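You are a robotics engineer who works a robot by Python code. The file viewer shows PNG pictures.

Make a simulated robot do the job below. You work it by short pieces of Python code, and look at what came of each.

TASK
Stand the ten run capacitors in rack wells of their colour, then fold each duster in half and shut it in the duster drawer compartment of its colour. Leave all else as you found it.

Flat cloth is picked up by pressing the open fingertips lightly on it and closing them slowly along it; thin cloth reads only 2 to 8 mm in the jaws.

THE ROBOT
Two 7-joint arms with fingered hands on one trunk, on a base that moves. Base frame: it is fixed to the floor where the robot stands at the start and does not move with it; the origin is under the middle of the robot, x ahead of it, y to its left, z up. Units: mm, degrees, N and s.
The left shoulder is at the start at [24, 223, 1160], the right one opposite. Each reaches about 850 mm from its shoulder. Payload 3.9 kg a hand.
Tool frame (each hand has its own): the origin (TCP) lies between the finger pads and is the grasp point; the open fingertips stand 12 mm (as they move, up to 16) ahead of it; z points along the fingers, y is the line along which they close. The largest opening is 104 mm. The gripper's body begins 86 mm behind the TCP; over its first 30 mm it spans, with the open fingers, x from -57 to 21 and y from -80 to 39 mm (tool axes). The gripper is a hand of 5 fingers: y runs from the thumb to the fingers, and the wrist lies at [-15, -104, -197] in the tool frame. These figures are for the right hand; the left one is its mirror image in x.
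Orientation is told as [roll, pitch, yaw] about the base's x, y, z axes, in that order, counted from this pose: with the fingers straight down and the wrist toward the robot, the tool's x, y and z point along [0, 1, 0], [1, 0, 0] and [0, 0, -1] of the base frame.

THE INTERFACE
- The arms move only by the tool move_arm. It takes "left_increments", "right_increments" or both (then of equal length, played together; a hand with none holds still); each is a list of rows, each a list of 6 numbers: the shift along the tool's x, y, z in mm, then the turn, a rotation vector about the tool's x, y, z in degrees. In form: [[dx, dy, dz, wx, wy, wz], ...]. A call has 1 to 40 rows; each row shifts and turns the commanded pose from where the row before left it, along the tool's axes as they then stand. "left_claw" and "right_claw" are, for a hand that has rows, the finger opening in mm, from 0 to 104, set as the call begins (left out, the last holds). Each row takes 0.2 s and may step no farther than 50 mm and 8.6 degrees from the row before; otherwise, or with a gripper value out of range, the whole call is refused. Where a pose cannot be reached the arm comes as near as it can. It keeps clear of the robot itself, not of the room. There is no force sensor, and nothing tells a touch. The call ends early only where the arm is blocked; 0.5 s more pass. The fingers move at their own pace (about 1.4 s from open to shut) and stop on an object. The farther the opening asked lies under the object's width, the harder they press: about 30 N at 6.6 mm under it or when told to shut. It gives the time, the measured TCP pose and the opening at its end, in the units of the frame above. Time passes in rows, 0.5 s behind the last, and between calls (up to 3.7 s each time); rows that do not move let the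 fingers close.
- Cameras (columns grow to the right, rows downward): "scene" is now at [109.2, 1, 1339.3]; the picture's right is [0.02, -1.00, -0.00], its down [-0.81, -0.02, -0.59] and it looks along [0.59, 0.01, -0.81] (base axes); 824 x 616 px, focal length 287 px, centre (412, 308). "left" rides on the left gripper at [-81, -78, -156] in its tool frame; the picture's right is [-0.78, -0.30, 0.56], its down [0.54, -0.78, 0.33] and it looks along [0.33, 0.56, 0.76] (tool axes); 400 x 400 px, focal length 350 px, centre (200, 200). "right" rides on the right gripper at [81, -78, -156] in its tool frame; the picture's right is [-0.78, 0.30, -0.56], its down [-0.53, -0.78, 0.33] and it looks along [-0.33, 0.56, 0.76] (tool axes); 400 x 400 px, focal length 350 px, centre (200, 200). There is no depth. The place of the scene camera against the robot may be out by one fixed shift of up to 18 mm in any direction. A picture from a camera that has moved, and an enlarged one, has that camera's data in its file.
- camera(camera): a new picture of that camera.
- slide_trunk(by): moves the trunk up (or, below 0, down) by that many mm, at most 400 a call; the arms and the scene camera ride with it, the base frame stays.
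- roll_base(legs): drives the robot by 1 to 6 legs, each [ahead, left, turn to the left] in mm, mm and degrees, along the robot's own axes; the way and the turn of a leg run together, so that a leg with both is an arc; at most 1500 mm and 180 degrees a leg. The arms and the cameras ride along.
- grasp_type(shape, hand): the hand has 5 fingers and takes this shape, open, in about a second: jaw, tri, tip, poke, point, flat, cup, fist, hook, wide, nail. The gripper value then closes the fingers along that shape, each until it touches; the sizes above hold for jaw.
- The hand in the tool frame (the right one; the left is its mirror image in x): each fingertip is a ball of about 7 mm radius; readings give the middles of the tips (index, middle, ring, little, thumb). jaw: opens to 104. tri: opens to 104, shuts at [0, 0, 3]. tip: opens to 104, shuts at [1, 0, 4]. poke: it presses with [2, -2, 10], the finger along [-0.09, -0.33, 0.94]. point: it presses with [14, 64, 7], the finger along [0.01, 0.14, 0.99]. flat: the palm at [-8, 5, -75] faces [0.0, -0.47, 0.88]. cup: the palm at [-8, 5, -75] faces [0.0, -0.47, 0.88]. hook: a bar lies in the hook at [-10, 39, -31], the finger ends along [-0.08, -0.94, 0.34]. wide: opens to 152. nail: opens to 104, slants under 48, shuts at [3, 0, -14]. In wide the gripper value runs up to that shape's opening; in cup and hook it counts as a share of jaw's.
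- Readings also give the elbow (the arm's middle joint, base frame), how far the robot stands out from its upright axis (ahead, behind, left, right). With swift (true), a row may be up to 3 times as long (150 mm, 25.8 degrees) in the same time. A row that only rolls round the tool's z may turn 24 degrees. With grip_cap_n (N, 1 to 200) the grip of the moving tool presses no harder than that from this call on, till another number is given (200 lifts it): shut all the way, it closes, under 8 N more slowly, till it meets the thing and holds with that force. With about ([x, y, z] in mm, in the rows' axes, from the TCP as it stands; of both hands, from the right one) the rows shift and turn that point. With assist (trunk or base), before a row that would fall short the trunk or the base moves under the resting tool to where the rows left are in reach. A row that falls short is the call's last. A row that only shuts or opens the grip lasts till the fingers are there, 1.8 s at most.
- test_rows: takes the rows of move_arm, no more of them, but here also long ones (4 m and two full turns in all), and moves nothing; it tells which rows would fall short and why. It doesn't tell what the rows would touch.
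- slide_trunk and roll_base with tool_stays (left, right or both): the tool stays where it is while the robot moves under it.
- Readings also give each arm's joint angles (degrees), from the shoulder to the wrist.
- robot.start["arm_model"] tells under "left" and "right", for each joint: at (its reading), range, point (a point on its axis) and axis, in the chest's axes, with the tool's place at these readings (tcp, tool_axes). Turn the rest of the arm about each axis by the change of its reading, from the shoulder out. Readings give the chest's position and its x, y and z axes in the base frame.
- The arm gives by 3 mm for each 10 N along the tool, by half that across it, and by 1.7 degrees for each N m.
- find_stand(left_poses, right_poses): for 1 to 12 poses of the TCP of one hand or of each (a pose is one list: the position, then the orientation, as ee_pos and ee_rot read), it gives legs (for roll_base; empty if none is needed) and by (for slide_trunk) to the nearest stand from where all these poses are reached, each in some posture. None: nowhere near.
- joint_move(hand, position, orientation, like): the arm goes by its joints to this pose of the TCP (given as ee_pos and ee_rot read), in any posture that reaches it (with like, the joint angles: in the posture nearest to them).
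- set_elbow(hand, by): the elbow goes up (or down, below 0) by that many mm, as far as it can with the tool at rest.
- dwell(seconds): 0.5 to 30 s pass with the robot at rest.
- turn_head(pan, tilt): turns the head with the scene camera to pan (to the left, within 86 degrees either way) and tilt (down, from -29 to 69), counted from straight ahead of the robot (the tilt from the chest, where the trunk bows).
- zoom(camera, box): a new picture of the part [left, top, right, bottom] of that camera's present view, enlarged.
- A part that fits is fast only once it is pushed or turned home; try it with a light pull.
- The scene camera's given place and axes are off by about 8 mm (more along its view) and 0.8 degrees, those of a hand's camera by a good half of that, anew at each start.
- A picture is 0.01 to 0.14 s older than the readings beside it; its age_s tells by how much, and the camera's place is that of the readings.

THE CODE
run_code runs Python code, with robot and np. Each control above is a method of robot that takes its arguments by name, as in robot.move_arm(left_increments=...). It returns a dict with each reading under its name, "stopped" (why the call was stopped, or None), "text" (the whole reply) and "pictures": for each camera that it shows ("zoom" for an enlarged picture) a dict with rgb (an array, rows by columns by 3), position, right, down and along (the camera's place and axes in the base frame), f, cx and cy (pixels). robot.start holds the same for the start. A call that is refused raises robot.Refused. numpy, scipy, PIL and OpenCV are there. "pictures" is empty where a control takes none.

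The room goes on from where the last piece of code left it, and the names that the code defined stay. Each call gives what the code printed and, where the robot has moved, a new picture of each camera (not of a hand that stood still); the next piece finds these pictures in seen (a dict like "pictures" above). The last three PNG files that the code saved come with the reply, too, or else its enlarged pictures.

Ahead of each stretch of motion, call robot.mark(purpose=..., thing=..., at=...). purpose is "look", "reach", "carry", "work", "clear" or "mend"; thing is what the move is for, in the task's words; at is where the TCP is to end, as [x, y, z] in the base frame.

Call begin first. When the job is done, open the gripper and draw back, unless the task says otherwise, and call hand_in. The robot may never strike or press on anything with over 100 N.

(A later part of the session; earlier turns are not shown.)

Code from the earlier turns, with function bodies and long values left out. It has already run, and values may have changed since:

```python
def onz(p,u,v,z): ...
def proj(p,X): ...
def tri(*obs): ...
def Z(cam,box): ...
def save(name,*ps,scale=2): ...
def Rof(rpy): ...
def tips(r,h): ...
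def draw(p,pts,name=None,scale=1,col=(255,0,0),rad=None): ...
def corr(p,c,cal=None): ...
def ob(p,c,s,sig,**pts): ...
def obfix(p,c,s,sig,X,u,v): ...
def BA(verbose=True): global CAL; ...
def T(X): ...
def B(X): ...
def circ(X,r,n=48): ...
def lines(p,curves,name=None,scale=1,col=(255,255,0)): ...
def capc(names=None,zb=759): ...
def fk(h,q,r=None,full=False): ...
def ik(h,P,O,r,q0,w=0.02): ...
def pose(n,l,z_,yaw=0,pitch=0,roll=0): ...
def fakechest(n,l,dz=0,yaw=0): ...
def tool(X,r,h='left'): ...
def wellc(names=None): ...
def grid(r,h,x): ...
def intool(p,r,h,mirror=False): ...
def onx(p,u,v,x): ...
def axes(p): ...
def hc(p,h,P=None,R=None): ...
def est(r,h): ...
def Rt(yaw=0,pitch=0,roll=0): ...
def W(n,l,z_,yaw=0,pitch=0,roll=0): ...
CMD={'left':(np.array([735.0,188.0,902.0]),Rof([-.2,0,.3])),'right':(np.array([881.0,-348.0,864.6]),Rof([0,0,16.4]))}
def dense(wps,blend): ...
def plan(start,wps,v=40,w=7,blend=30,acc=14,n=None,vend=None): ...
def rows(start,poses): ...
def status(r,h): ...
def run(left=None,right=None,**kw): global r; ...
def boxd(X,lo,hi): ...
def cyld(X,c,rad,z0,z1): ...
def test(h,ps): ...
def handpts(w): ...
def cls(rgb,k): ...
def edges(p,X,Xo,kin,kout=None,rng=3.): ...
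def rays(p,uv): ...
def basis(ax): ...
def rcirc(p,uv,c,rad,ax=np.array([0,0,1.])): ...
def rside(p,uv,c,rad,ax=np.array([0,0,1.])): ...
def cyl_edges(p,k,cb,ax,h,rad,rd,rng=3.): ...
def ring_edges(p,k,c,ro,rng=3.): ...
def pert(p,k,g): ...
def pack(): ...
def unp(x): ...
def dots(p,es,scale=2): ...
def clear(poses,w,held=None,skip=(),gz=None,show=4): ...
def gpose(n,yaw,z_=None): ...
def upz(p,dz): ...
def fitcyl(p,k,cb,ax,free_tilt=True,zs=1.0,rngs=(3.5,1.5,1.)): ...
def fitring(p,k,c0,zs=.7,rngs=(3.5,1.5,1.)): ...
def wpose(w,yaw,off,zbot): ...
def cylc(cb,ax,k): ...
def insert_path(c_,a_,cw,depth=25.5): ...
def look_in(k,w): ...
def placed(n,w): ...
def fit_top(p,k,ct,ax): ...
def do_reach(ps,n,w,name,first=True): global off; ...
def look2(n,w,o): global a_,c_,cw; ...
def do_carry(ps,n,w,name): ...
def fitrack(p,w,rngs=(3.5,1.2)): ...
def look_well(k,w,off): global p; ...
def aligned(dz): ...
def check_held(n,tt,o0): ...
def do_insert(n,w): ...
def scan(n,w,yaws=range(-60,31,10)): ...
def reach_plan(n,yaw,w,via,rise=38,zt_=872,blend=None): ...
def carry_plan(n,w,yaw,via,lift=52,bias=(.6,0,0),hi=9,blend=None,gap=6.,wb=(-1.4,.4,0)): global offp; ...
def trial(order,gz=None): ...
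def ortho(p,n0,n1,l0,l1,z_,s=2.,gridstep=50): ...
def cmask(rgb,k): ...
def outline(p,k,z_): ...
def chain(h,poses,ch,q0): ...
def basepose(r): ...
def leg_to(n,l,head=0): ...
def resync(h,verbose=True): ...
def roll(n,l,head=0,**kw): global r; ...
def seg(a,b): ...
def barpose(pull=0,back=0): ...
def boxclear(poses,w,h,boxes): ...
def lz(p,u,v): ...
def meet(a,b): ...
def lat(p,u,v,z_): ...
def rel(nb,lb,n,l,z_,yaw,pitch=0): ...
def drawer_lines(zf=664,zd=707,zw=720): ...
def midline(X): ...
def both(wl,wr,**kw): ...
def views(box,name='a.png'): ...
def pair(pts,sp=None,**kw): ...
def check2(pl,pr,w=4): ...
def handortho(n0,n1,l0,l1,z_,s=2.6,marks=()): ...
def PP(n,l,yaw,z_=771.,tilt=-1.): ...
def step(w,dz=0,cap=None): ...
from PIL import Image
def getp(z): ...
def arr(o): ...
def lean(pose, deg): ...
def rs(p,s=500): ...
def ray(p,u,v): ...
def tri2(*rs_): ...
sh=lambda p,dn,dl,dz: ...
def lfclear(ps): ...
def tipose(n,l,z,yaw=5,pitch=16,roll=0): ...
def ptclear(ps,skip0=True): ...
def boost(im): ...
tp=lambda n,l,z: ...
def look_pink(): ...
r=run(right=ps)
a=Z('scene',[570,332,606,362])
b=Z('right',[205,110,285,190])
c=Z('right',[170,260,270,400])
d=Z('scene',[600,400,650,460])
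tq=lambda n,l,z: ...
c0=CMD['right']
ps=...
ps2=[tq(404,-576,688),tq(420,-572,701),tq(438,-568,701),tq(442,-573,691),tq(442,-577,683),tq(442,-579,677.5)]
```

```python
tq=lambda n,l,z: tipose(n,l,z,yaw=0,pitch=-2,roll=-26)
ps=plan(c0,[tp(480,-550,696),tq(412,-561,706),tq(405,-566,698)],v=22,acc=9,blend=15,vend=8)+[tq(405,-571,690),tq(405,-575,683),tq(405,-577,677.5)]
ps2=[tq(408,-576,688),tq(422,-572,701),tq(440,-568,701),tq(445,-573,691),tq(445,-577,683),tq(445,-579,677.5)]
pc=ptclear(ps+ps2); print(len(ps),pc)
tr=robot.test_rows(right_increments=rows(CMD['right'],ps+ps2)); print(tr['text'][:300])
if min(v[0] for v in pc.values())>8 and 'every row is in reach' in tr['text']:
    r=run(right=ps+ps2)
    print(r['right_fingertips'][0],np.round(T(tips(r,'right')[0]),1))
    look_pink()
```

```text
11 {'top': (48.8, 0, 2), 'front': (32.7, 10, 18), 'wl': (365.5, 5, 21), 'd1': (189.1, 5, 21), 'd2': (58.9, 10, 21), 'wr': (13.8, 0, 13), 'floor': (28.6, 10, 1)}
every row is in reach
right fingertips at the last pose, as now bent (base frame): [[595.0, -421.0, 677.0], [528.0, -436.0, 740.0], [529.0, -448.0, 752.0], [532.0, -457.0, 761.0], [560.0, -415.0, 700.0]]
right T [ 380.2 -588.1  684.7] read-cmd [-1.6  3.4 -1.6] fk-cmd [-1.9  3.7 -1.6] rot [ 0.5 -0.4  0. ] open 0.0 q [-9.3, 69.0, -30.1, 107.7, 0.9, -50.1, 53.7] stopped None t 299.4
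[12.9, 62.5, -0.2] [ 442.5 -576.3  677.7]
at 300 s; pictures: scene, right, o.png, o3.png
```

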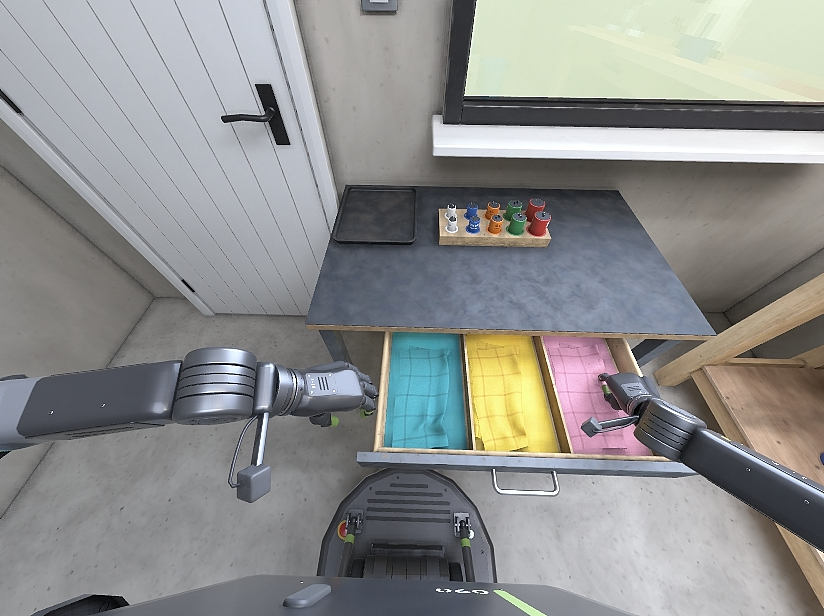

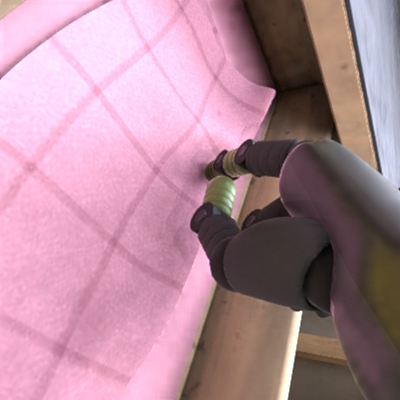

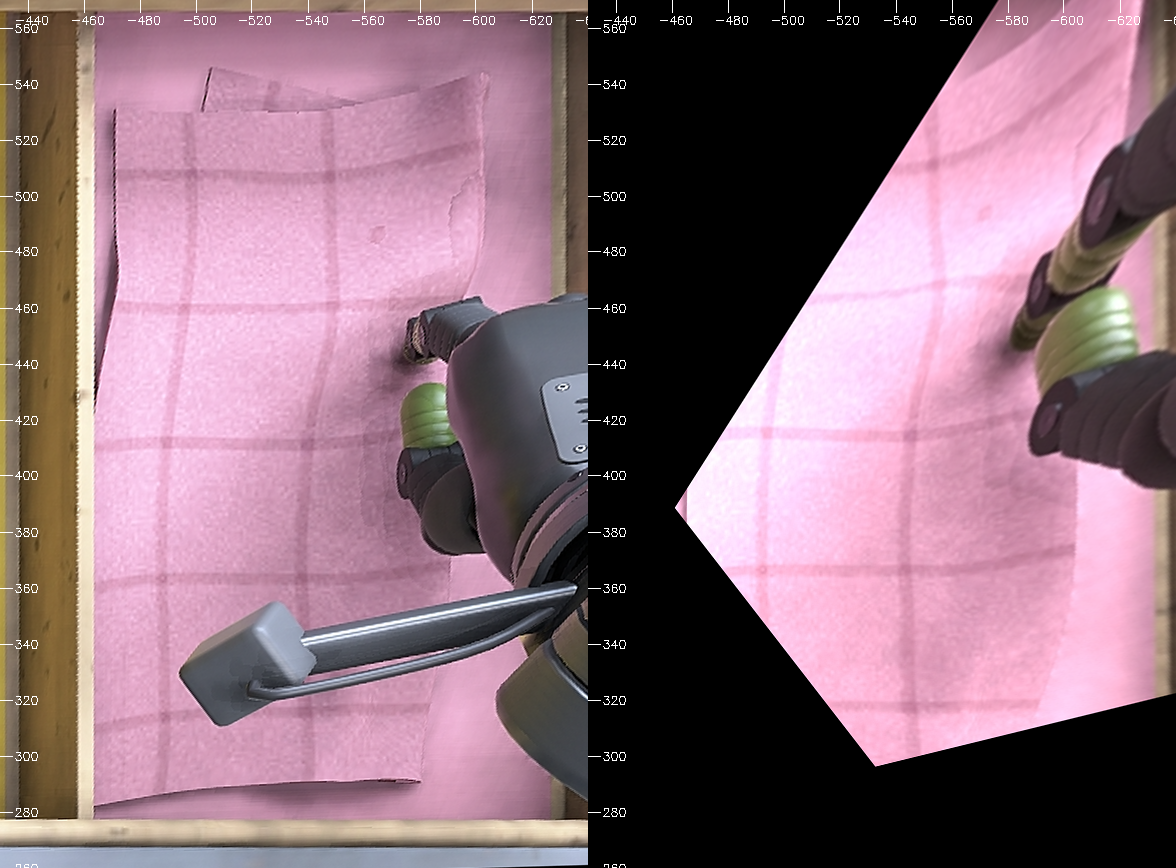

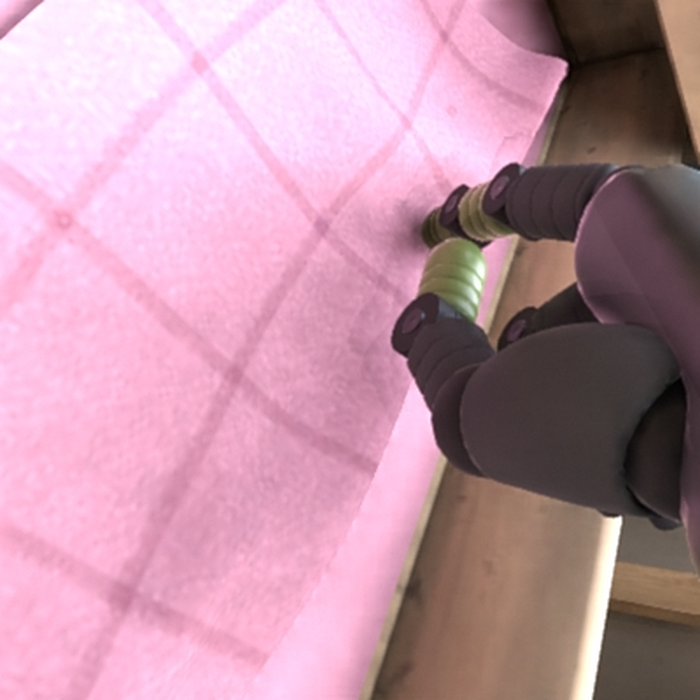

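```python
tq2=lambda n,l,z: tipose(n,l,z,yaw=0,pitch=3,roll=-28)
ps=[tq(447,-578,688),tq(462,-574,701),tq2(482,-571,701),tq2(489,-577,693),tq2(490,-584,685),tq2(490,-589,678)]
pc=ptclear(ps); print(len(ps),pc)
tr=robot.test_rows(right_increments=rows(CMD['right'],ps)); print(tr['text'][:300])
if min(v[0] for v in pc.values())>7 and 'every row is in reach' in tr['text']:
    r=run(right=ps)
    print(r['right_fingertips'][0],np.round(T(tips(r,'right')[0]),1))
    look_pink()
```

```text
6 {'top': (39.3, 4, 2), 'front': (53.9, 0, 21), 'wl': (366.7, 2, 21), 'd1': (184.9, 2, 21), 'd2': (43.5, 5, 21), 'wr': (11.9, 5, 13), 'floor': (26.4, 5, 15)}
every row is in reach
right fingertips at the last pose, as now bent (base frame): [[641.0, -417.0, 677.0], [568.0, -432.0, 734.0], [568.0, -444.0, 746.0], [570.0, -452.0, 755.0], [604.0, -411.0, 697.0]]
right T [ 425.3 -598.3  679.8] read-cmd [-0.9  2.9 -1.9] fk-cmd [-0.8  3.8 -1.6] rot [ 0.4 -0.4 -0. ] open 0.0 q [-3.3, 62.3, -30.2, 100.5, -3.8, -48.1, 50.5] stopped None t 301.1
[12.9, 62.5, -0.2] [ 488.  -586.8  677.8]
at 301 s; pictures: scene, right, o.png, o3.png
```

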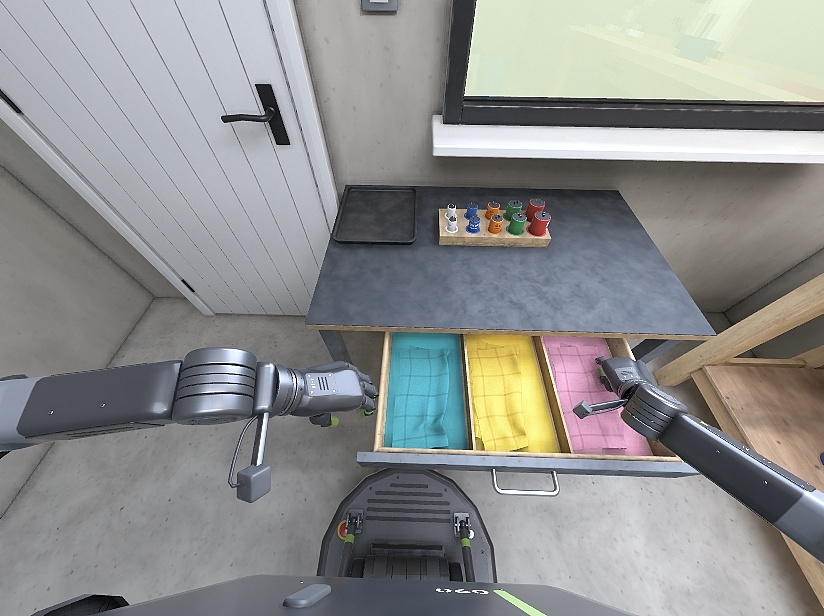

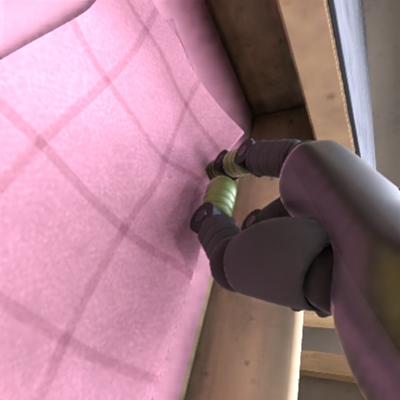

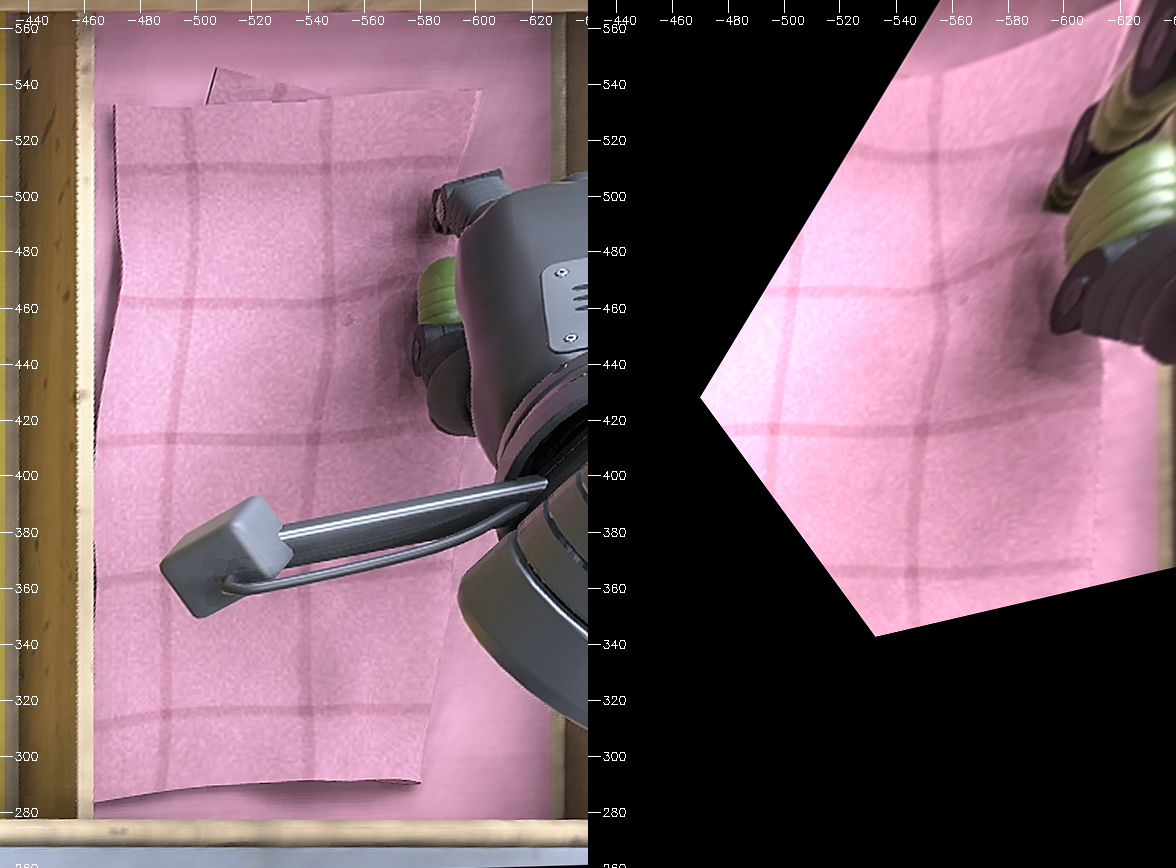

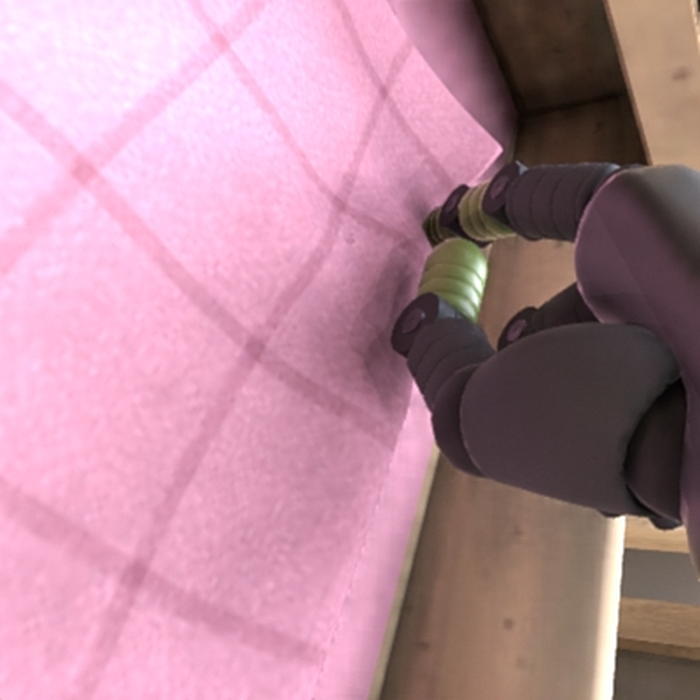

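```python
def look_yel(hand=False):
    pa=Z('scene',[455,320,575,460])
    o1=ortho(corr(pa,'scene'),260,570,-440,-230,669,s=2.8,gridstep=20)
    if hand:
        b=Z('right',[0,60,320,400]); o2=ortho(hc(b,'right',*CMD['right']),260,570,-440,-230,669,s=2.8,gridstep=20); o1=np.hstack([o1,o2])
    Image.fromarray(o1).save('o.png')
look_yel()
ty=lambda n,l,z,p=14: tipose(n,l,z,yaw=14,pitch=p,roll=0)
ps=plan(CMD['right'],[tq2(488,-586,700),tq2(486,-570,738),ty(490,-285,742),ty(503,-267,700),ty(505,-266,682)],v=40,acc=10,blend=25,vend=6)
ps3=[ty(505,-266,676),ty(505,-266,673.5),ty(509,-269,673.5),ty(515,-275,673.5,15),ty(521,-281,673.5,16),ty(527,-287,673.5,17)]
print(len(ps),ptclear(ps+ps3)); test('right',ps+ps3)
```

```text
15 {'top': (18.9, 20, 2), 'front': (48.6, 16, 21), 'wl': (176.2, 16, 21), 'd1': (12.5, 16, 0), 'd2': (29.0, 5, 0), 'wr': (18.9, 0, 14), 'floor': (14.4, 20, 14)}
every row is in reach
right fingertips at the last pose, as now bent (base frame): [[588.0, -118.0, 673.0], [527.0, -180.0, 707.0], [532.0, -197.0, 711.0], [537.0, -207.0, 715.0], [552.0, -134.0, 689.0]]
at 301 s; pictures: scene, o.png
```

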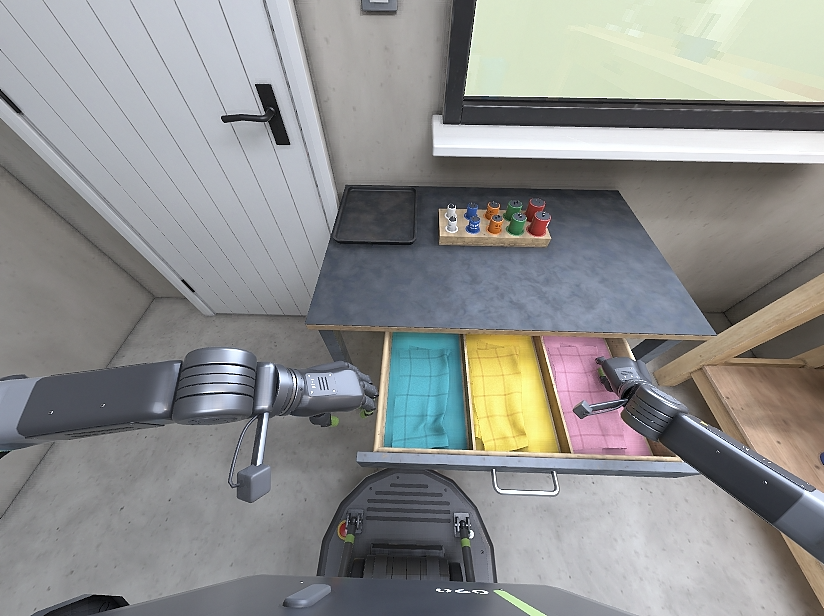

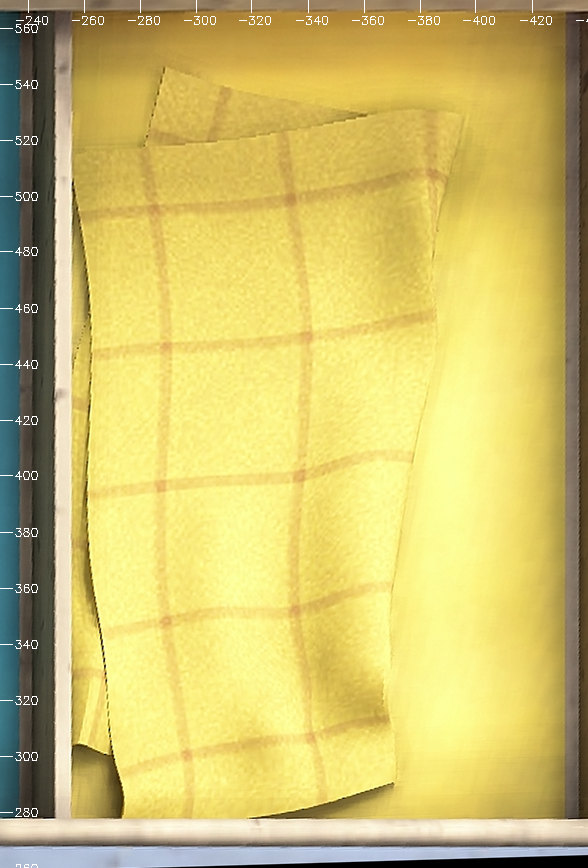

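```python
ps=plan(CMD['right'],[tq2(488,-586,700),tq2(486,-570,738),ty(490,-287,742),ty(503,-269,700),ty(505,-268,682)],v=40,acc=10,blend=25,vend=6)
ps3=[ty(505,-268,676),ty(505,-268,673.5),ty(508,-270,673.5),ty(514,-275,673.5,15),ty(521,-281,673.5,16),ty(527,-287,673.5,17)]
robot.mark(purpose='mend',thing='yellow duster',at=[float(x) for x in ps3[-1][0]])
r=run(right=ps+ps3)
print(r['right_fingertips'][0],np.round(T(tips(r,'right')[0]),1))
look_yel(True)
```

```text
right T [ 471.6 -312.   654.7] read-cmd [ 0.2  3.4 -0.7] fk-cmd [-2.6  3.7  2.4] rot [ 0.4 -0.3 -0.2] open 0.0 q [2.9, 38.9, -37.4, 100.9, -7.6, -30.4, 48.4] stopped None t 305.8
[14.1, 63.4, -0.1] [ 526.9 -284.   673.9]
at 306 s; pictures: scene, right, o.png
```

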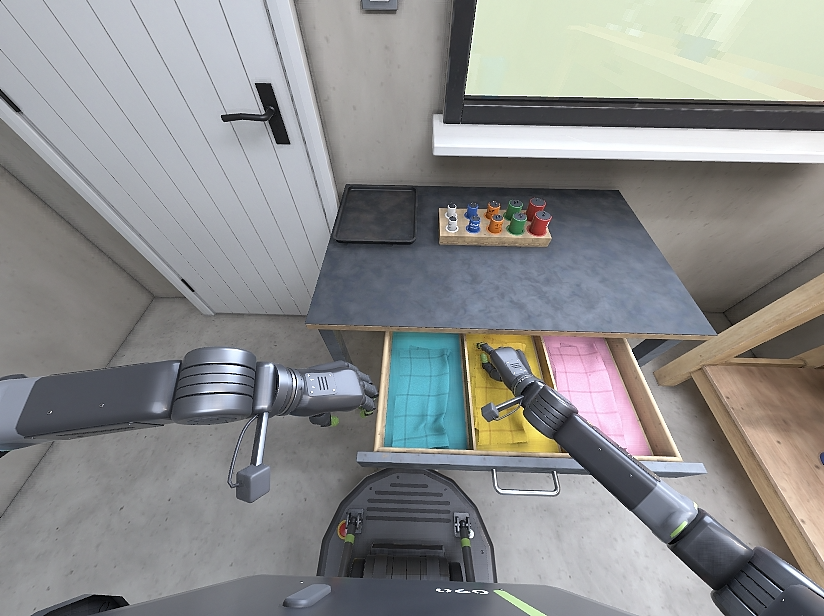

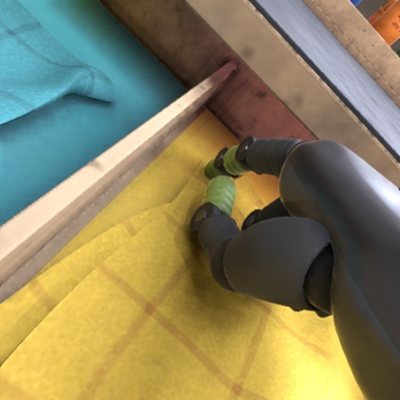

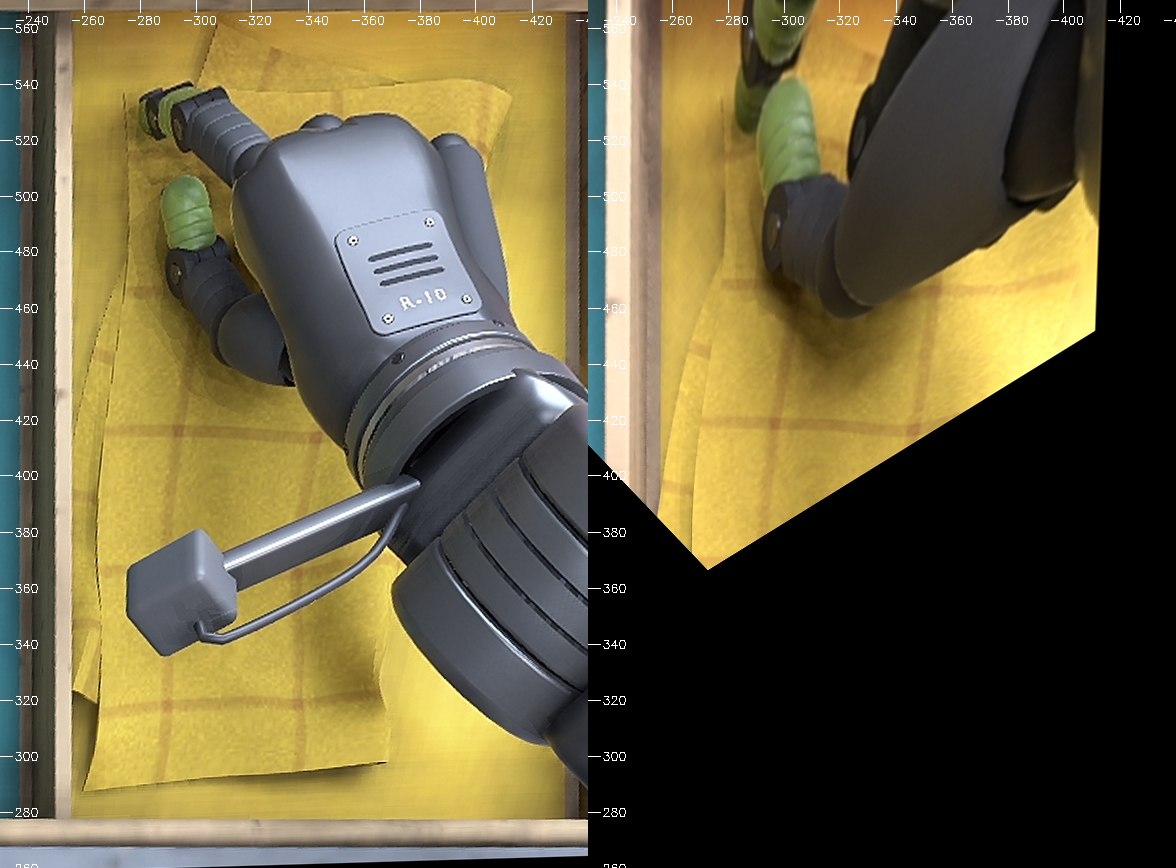

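```python
tz=lambda n,l,z: tipose(n,l,z,yaw=10,pitch=3,roll=7)
R_=tz(410,-260,683)[1]; print('z axis',np.round(T(100*R_[:,2])-T(np.zeros(3)),1))
ps=plan(CMD['right'],[ty(522,-286,692,16),tz(420,-266,700),tz(412,-262,684)],v=30,acc=10,blend=15,vend=6)
ps3=[tz(412,-262,676),tz(412,-262,673),tz(406,-262,673),tz(398,-261.5,673),tz(389,-261,673),tz(380,-261,673)]
pc=ptclear(ps+ps3); print(len(ps),pc); test('right',ps+ps3)
b=Z('right',[0,190,200,400])
o2=ortho(hc(b,'right',*CMD['right']),340,500,-320,-230,668,s=5,gridstep=10)
pa=Z('scene',[465,385,505,455])
o1=ortho(corr(pa,'scene'),280,440,-320,-230,668,s=5,gridstep=10)
Image.fromarray(np.hstack([o1,o2])).save('o.png')
```

```text
z axis [  3.   12.9 -99.1]
9 {'top': (16.9, 0, 2), 'front': (7.1, 14, 17), 'wl': (190.8, 10, 21), 'd1': (7.4, 13, 0), 'd2': (66.3, 0, 13), 'wr': (236.1, 0, 22), 'floor': (21.2, 0, 14)}
every row is in reach
right fingertips at the last pose, as now bent (base frame): [[439.0, -135.0, 673.0], [388.0, -195.0, 722.0], [392.0, -212.0, 726.0], [398.0, -223.0, 728.0], [409.0, -150.0, 698.0]]
at 306 s; pictures: scene, o.png
```

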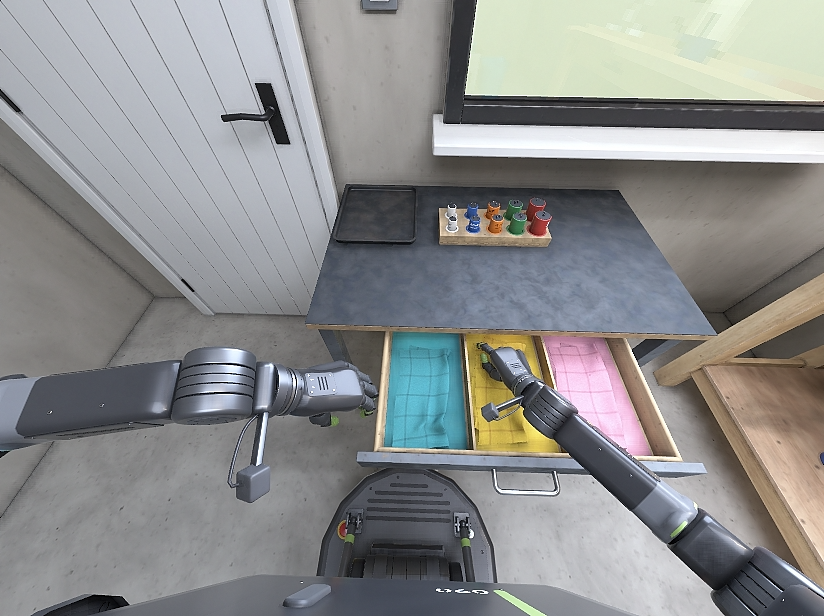

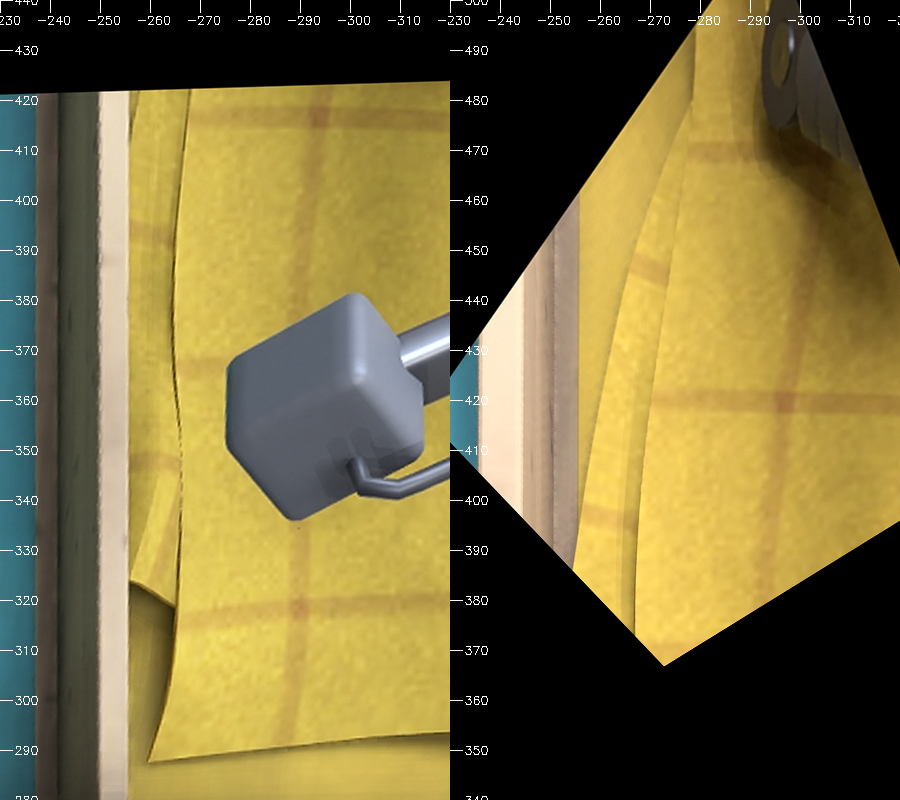

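```python
tz=lambda n,l,z: tipose(n,l,z,yaw=10,pitch=-8,roll=6)
ps=plan(CMD['right'],[ty(522,-286,692,16),tz(402,-266,700),tz(394,-262.5,684)],v=30,acc=10,blend=15,vend=6)
ps3=[tz(394,-262.5,676),tz(394,-262.5,673),tz(390,-264,673),tz(383,-268,673),tz(375,-273,673),tz(367,-277,673)]
pc=ptclear(ps+ps3); print(len(ps),pc)
tr=robot.test_rows(right_increments=rows(CMD['right'],ps+ps3)); print(tr['text'][:300])
if min(v[0] for v in pc.values())>6.5 and 'every row is in reach' in tr['text']:
    robot.mark(purpose='mend',thing='yellow duster',at=[float(x) for x in ps3[-1][0]])
    r=run(right=ps+ps3)
    print(r['right_fingertips'][0],np.round(T(tips(r,'right')[0]),1))
    look_yel(True)
```

```text
10 {'top': (16.9, 0, 2), 'front': (6.3, 15, 17), 'wl': (196.3, 0, 21), 'd1': (8.9, 11, 0), 'd2': (66.3, 0, 13), 'wr': (236.1, 0, 22), 'floor': (21.1, 0, 14)}
every row is in reach
right fingertips at the last pose, as now bent (base frame): [[431.0, -154.0, 672.0], [389.0, -208.0, 735.0], [394.0, -224.0, 740.0], [400.0, -235.0, 742.0], [406.0, -166.0, 703.0]]
at 306 s; pictures: scene
```

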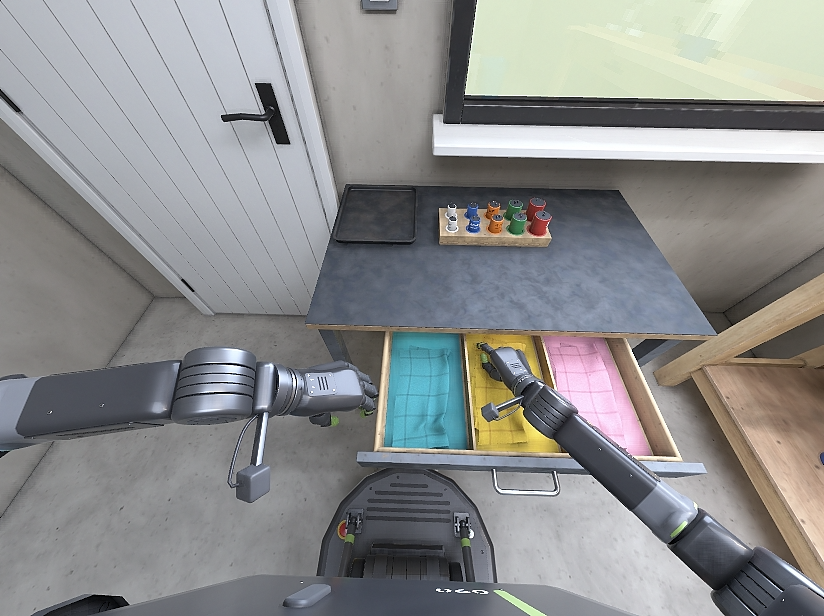

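```python
tz=lambda n,l,z: tipose(n,l,z,yaw=10,pitch=-15,roll=6)
ps=plan(CMD['right'],[ty(522,-286,692,16),tz(403,-266,700),tz(395,-262.5,684)],v=30,acc=10,blend=15,vend=6)
ps3=[tz(395,-262.5,676),tz(395,-262.5,673),tz(391,-264,673),tz(384,-268,673),tz(376,-273,673),tz(369,-277,673)]
pc=ptclear(ps+ps3); print(len(ps),pc)
tr=robot.test_rows(right_increments=rows(CMD['right'],ps+ps3)); print(tr['text'][:300])
if min(v[0] for v in pc.values())>8 and 'every row is in reach' in tr['text']:
    robot.mark(purpose='mend',thing='yellow duster',at=[float(x) for x in ps3[-1][0]])
    r=run(right=ps+ps3)
    print(r['right_fingertips'][0],np.round(T(tips(r,'right')[0]),1))
    look_yel(True)
```

```text
10 {'top': (16.8, 0, 2), 'front': (19.8, 15, 17), 'wl': (196.4, 0, 21), 'd1': (8.9, 11, 0), 'd2': (66.3, 0, 13), 'wr': (236.3, 0, 22), 'floor': (21.5, 0, 14)}
every row is in reach
right fingertips at the last pose, as now bent (base frame): [[434.0, -154.0, 672.0], [399.0, -204.0, 742.0], [405.0, -220.0, 747.0], [411.0, -230.0, 750.0], [412.0, -164.0, 707.0]]
right T [ 313.4 -297.4  689.9] read-cmd [2.6 4.1 1.4] fk-cmd [-0.6  4.2  2.1] rot [ 0.7 -0.9 -0.1] open 0.0 q [2.4, 50.4, -43.5, 125.2, 20.6, -66.0, 49.6] stopped None t 309.4
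[14.1, 64.3, 0.2] [ 372.8 -272.8  675.7]
at 309 s; pictures: scene, right, o.png
```

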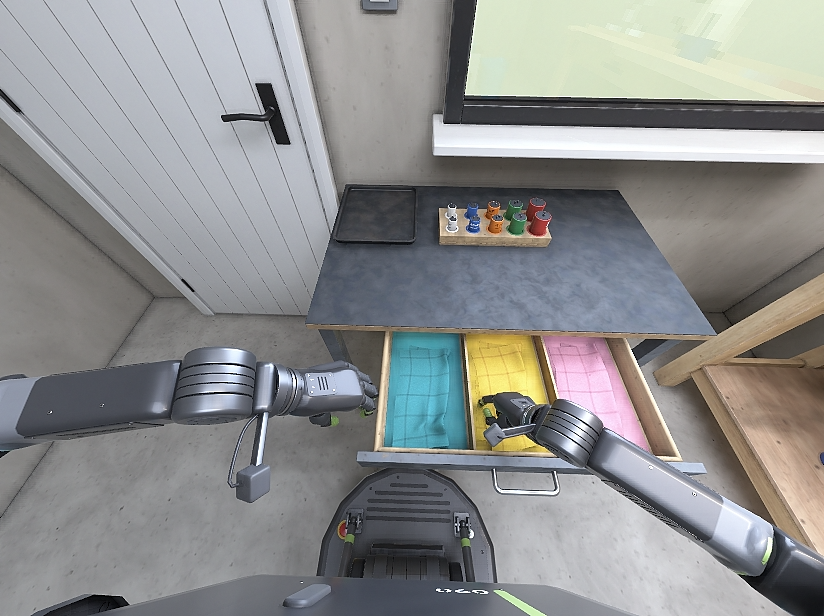

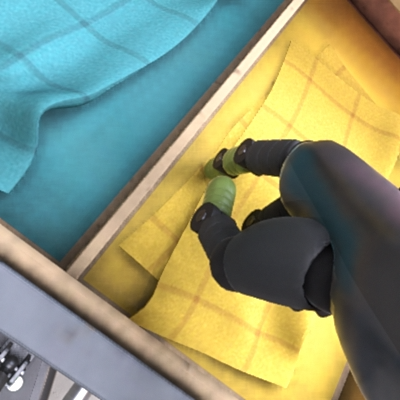

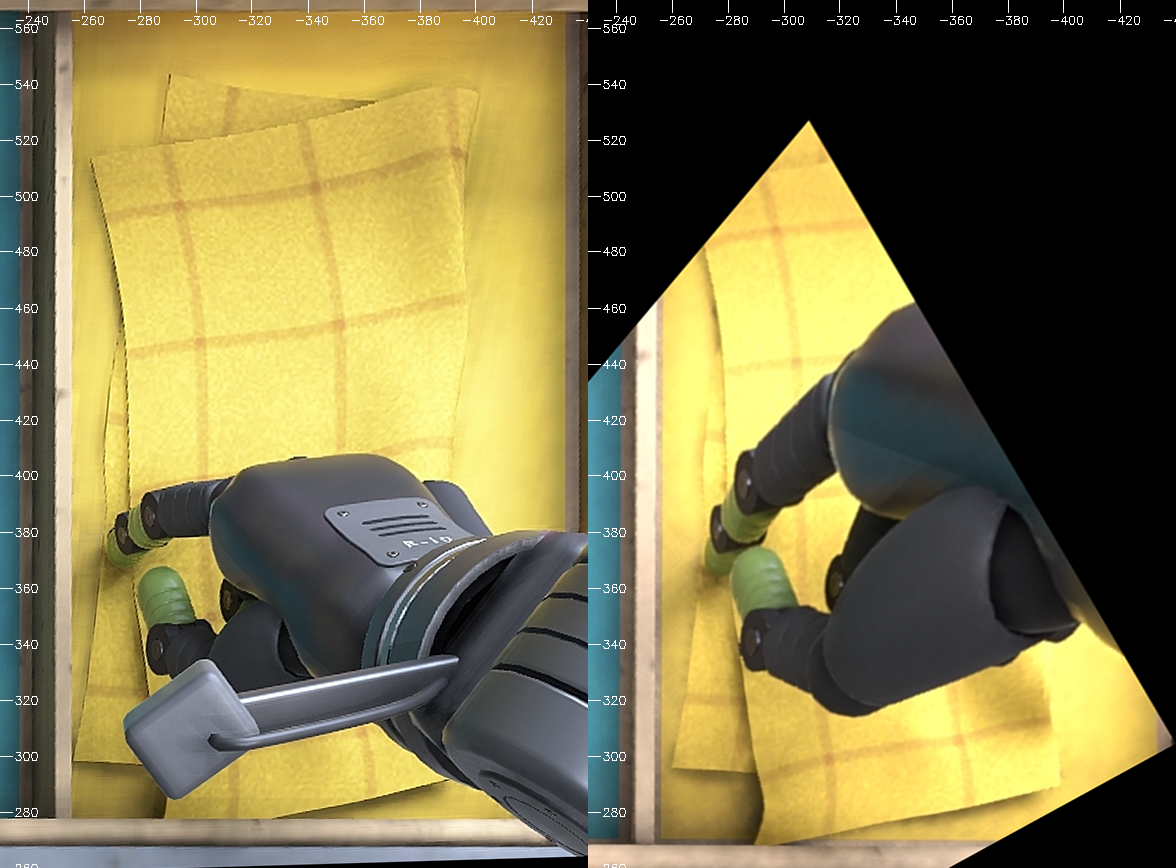

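```python
ty=lambda n,l,z,p=14: tipose(n,l,z,yaw=12,pitch=p,roll=2)
ps=plan(CMD['right'],[tz(372,-277,692),ty(505,-298,700,17),ty(532,-301,684,19)],v=32,acc=10,blend=15,vend=6)
ps3=[ty(533,-301,676,19),ty(533,-301,673,19),ty(532,-296,673,19),ty(530.5,-288,673,19),ty(529,-280,673,19),ty(527,-272,673,19),ty(525.5,-266,673,19)]
pc=ptclear(ps+ps3); print(len(ps),pc)
tr=robot.test_rows(right_increments=rows(CMD['right'],ps+ps3)); print(tr['text'][:300])
if min(v[0] for v in pc.values())>8 and 'every row is in reach' in tr['text']:
    robot.mark(purpose='mend',thing='yellow duster',at=[float(x) for x in ps3[-1][0]])
    r=run(right=ps+ps3)
    print(r['right_fingertips'][0],np.round(T(tips(r,'right')[0]),1))
    look_yel(True)
```

```text
11 {'top': (10.9, 10, 2), 'front': (24.5, 0, 17), 'wl': (172.8, 17, 21), 'd1': (12.4, 17, 0), 'd2': (46.8, 12, 19), 'wr': (216.3, 12, 22), 'floor': (9.9, 17, 14)}
every row is in reach
right fingertips at the last pose, as now bent (base frame): [[581.0, -97.0, 673.0], [518.0, -160.0, 703.0], [522.0, -177.0, 707.0], [527.0, -188.0, 710.0], [544.0, -114.0, 688.0]]
right T [ 469.7 -289.5  653. ] read-cmd [0.  2.8 0.7] fk-cmd [-1.9  3.1  2.4] rot [ 0.5 -0.4 -0.2] open 0.0 q [1.4, 34.9, -36.6, 100.1, -13.2, -29.5, 51.9] stopped None t 313.5
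[13.8, 62.5, -0.3] [ 524.3 -264.1  674.8]
at 314 s; pictures: scene, right, o.png
```

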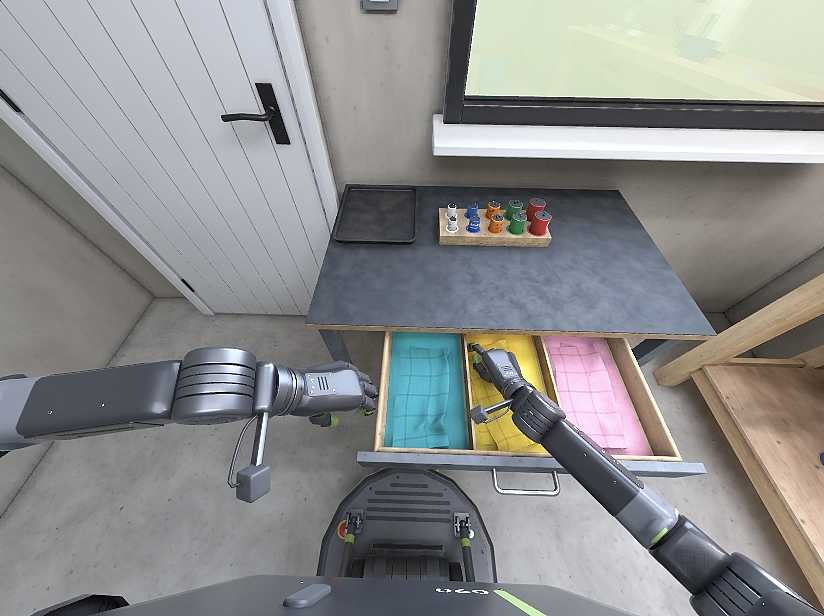

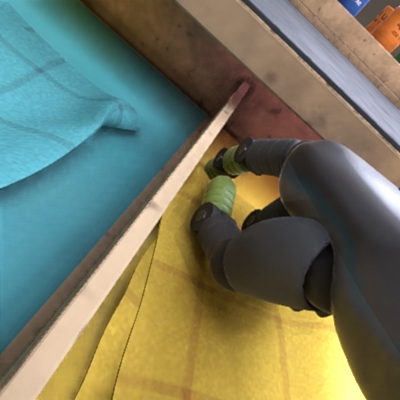

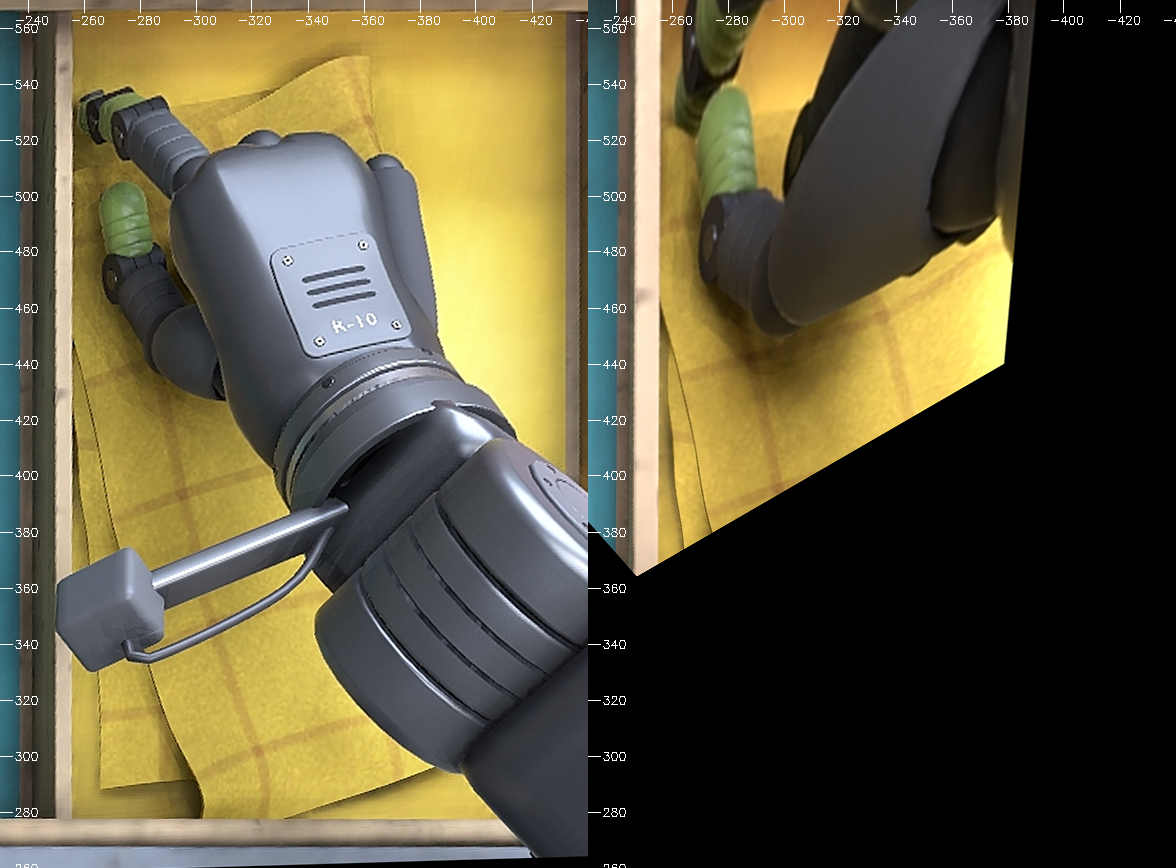

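```python
ps=plan(CMD['right'],[ty(520,-267,690,19),ty(497,-285,735,16),ty(470,-360,810,10)],v=30,acc=10,blend=20)
print(len(ps),ptclear(ps))
r=run(right=ps)
pa=Z('scene',[455,320,575,460]); b=Z('right',[0,100,300,400])
o1=ortho(corr(pa,'scene'),260,570,-440,-230,669,s=2.8,gridstep=20)
o2=ortho(hc(b,'right',*CMD['right']),260,570,-440,-230,669,s=2.8,gridstep=20)
Image.fromarray(np.hstack([o1,o2])).save('o.png')
Image.fromarray(np.hstack([rs(pa,600),rs(b,600)])).save('o3.png')
```

```text
9 {'top': (20.6, 0, 2), 'front': (41.8, 0, 22), 'wl': (175.5, 0, 21), 'd1': (13.1, 0, 0), 'd2': (79.7, 3, 13), 'wr': (220.8, 8, 13), 'floor': (17.0, 0, 14)}
right T [ 410.7 -383.   797.8] read-cmd [-1.1  3.8 -1.2] fk-cmd [-1.8  3.2  0. ] rot [ 0.4 -0.5 -0.3] open 0.0 q [-3.0, 71.0, -28.2, 130.2, 15.5, -42.8, 56.5] stopped None t 315.8
at 316 s; pictures: scene, right, o.png, o3.png
```

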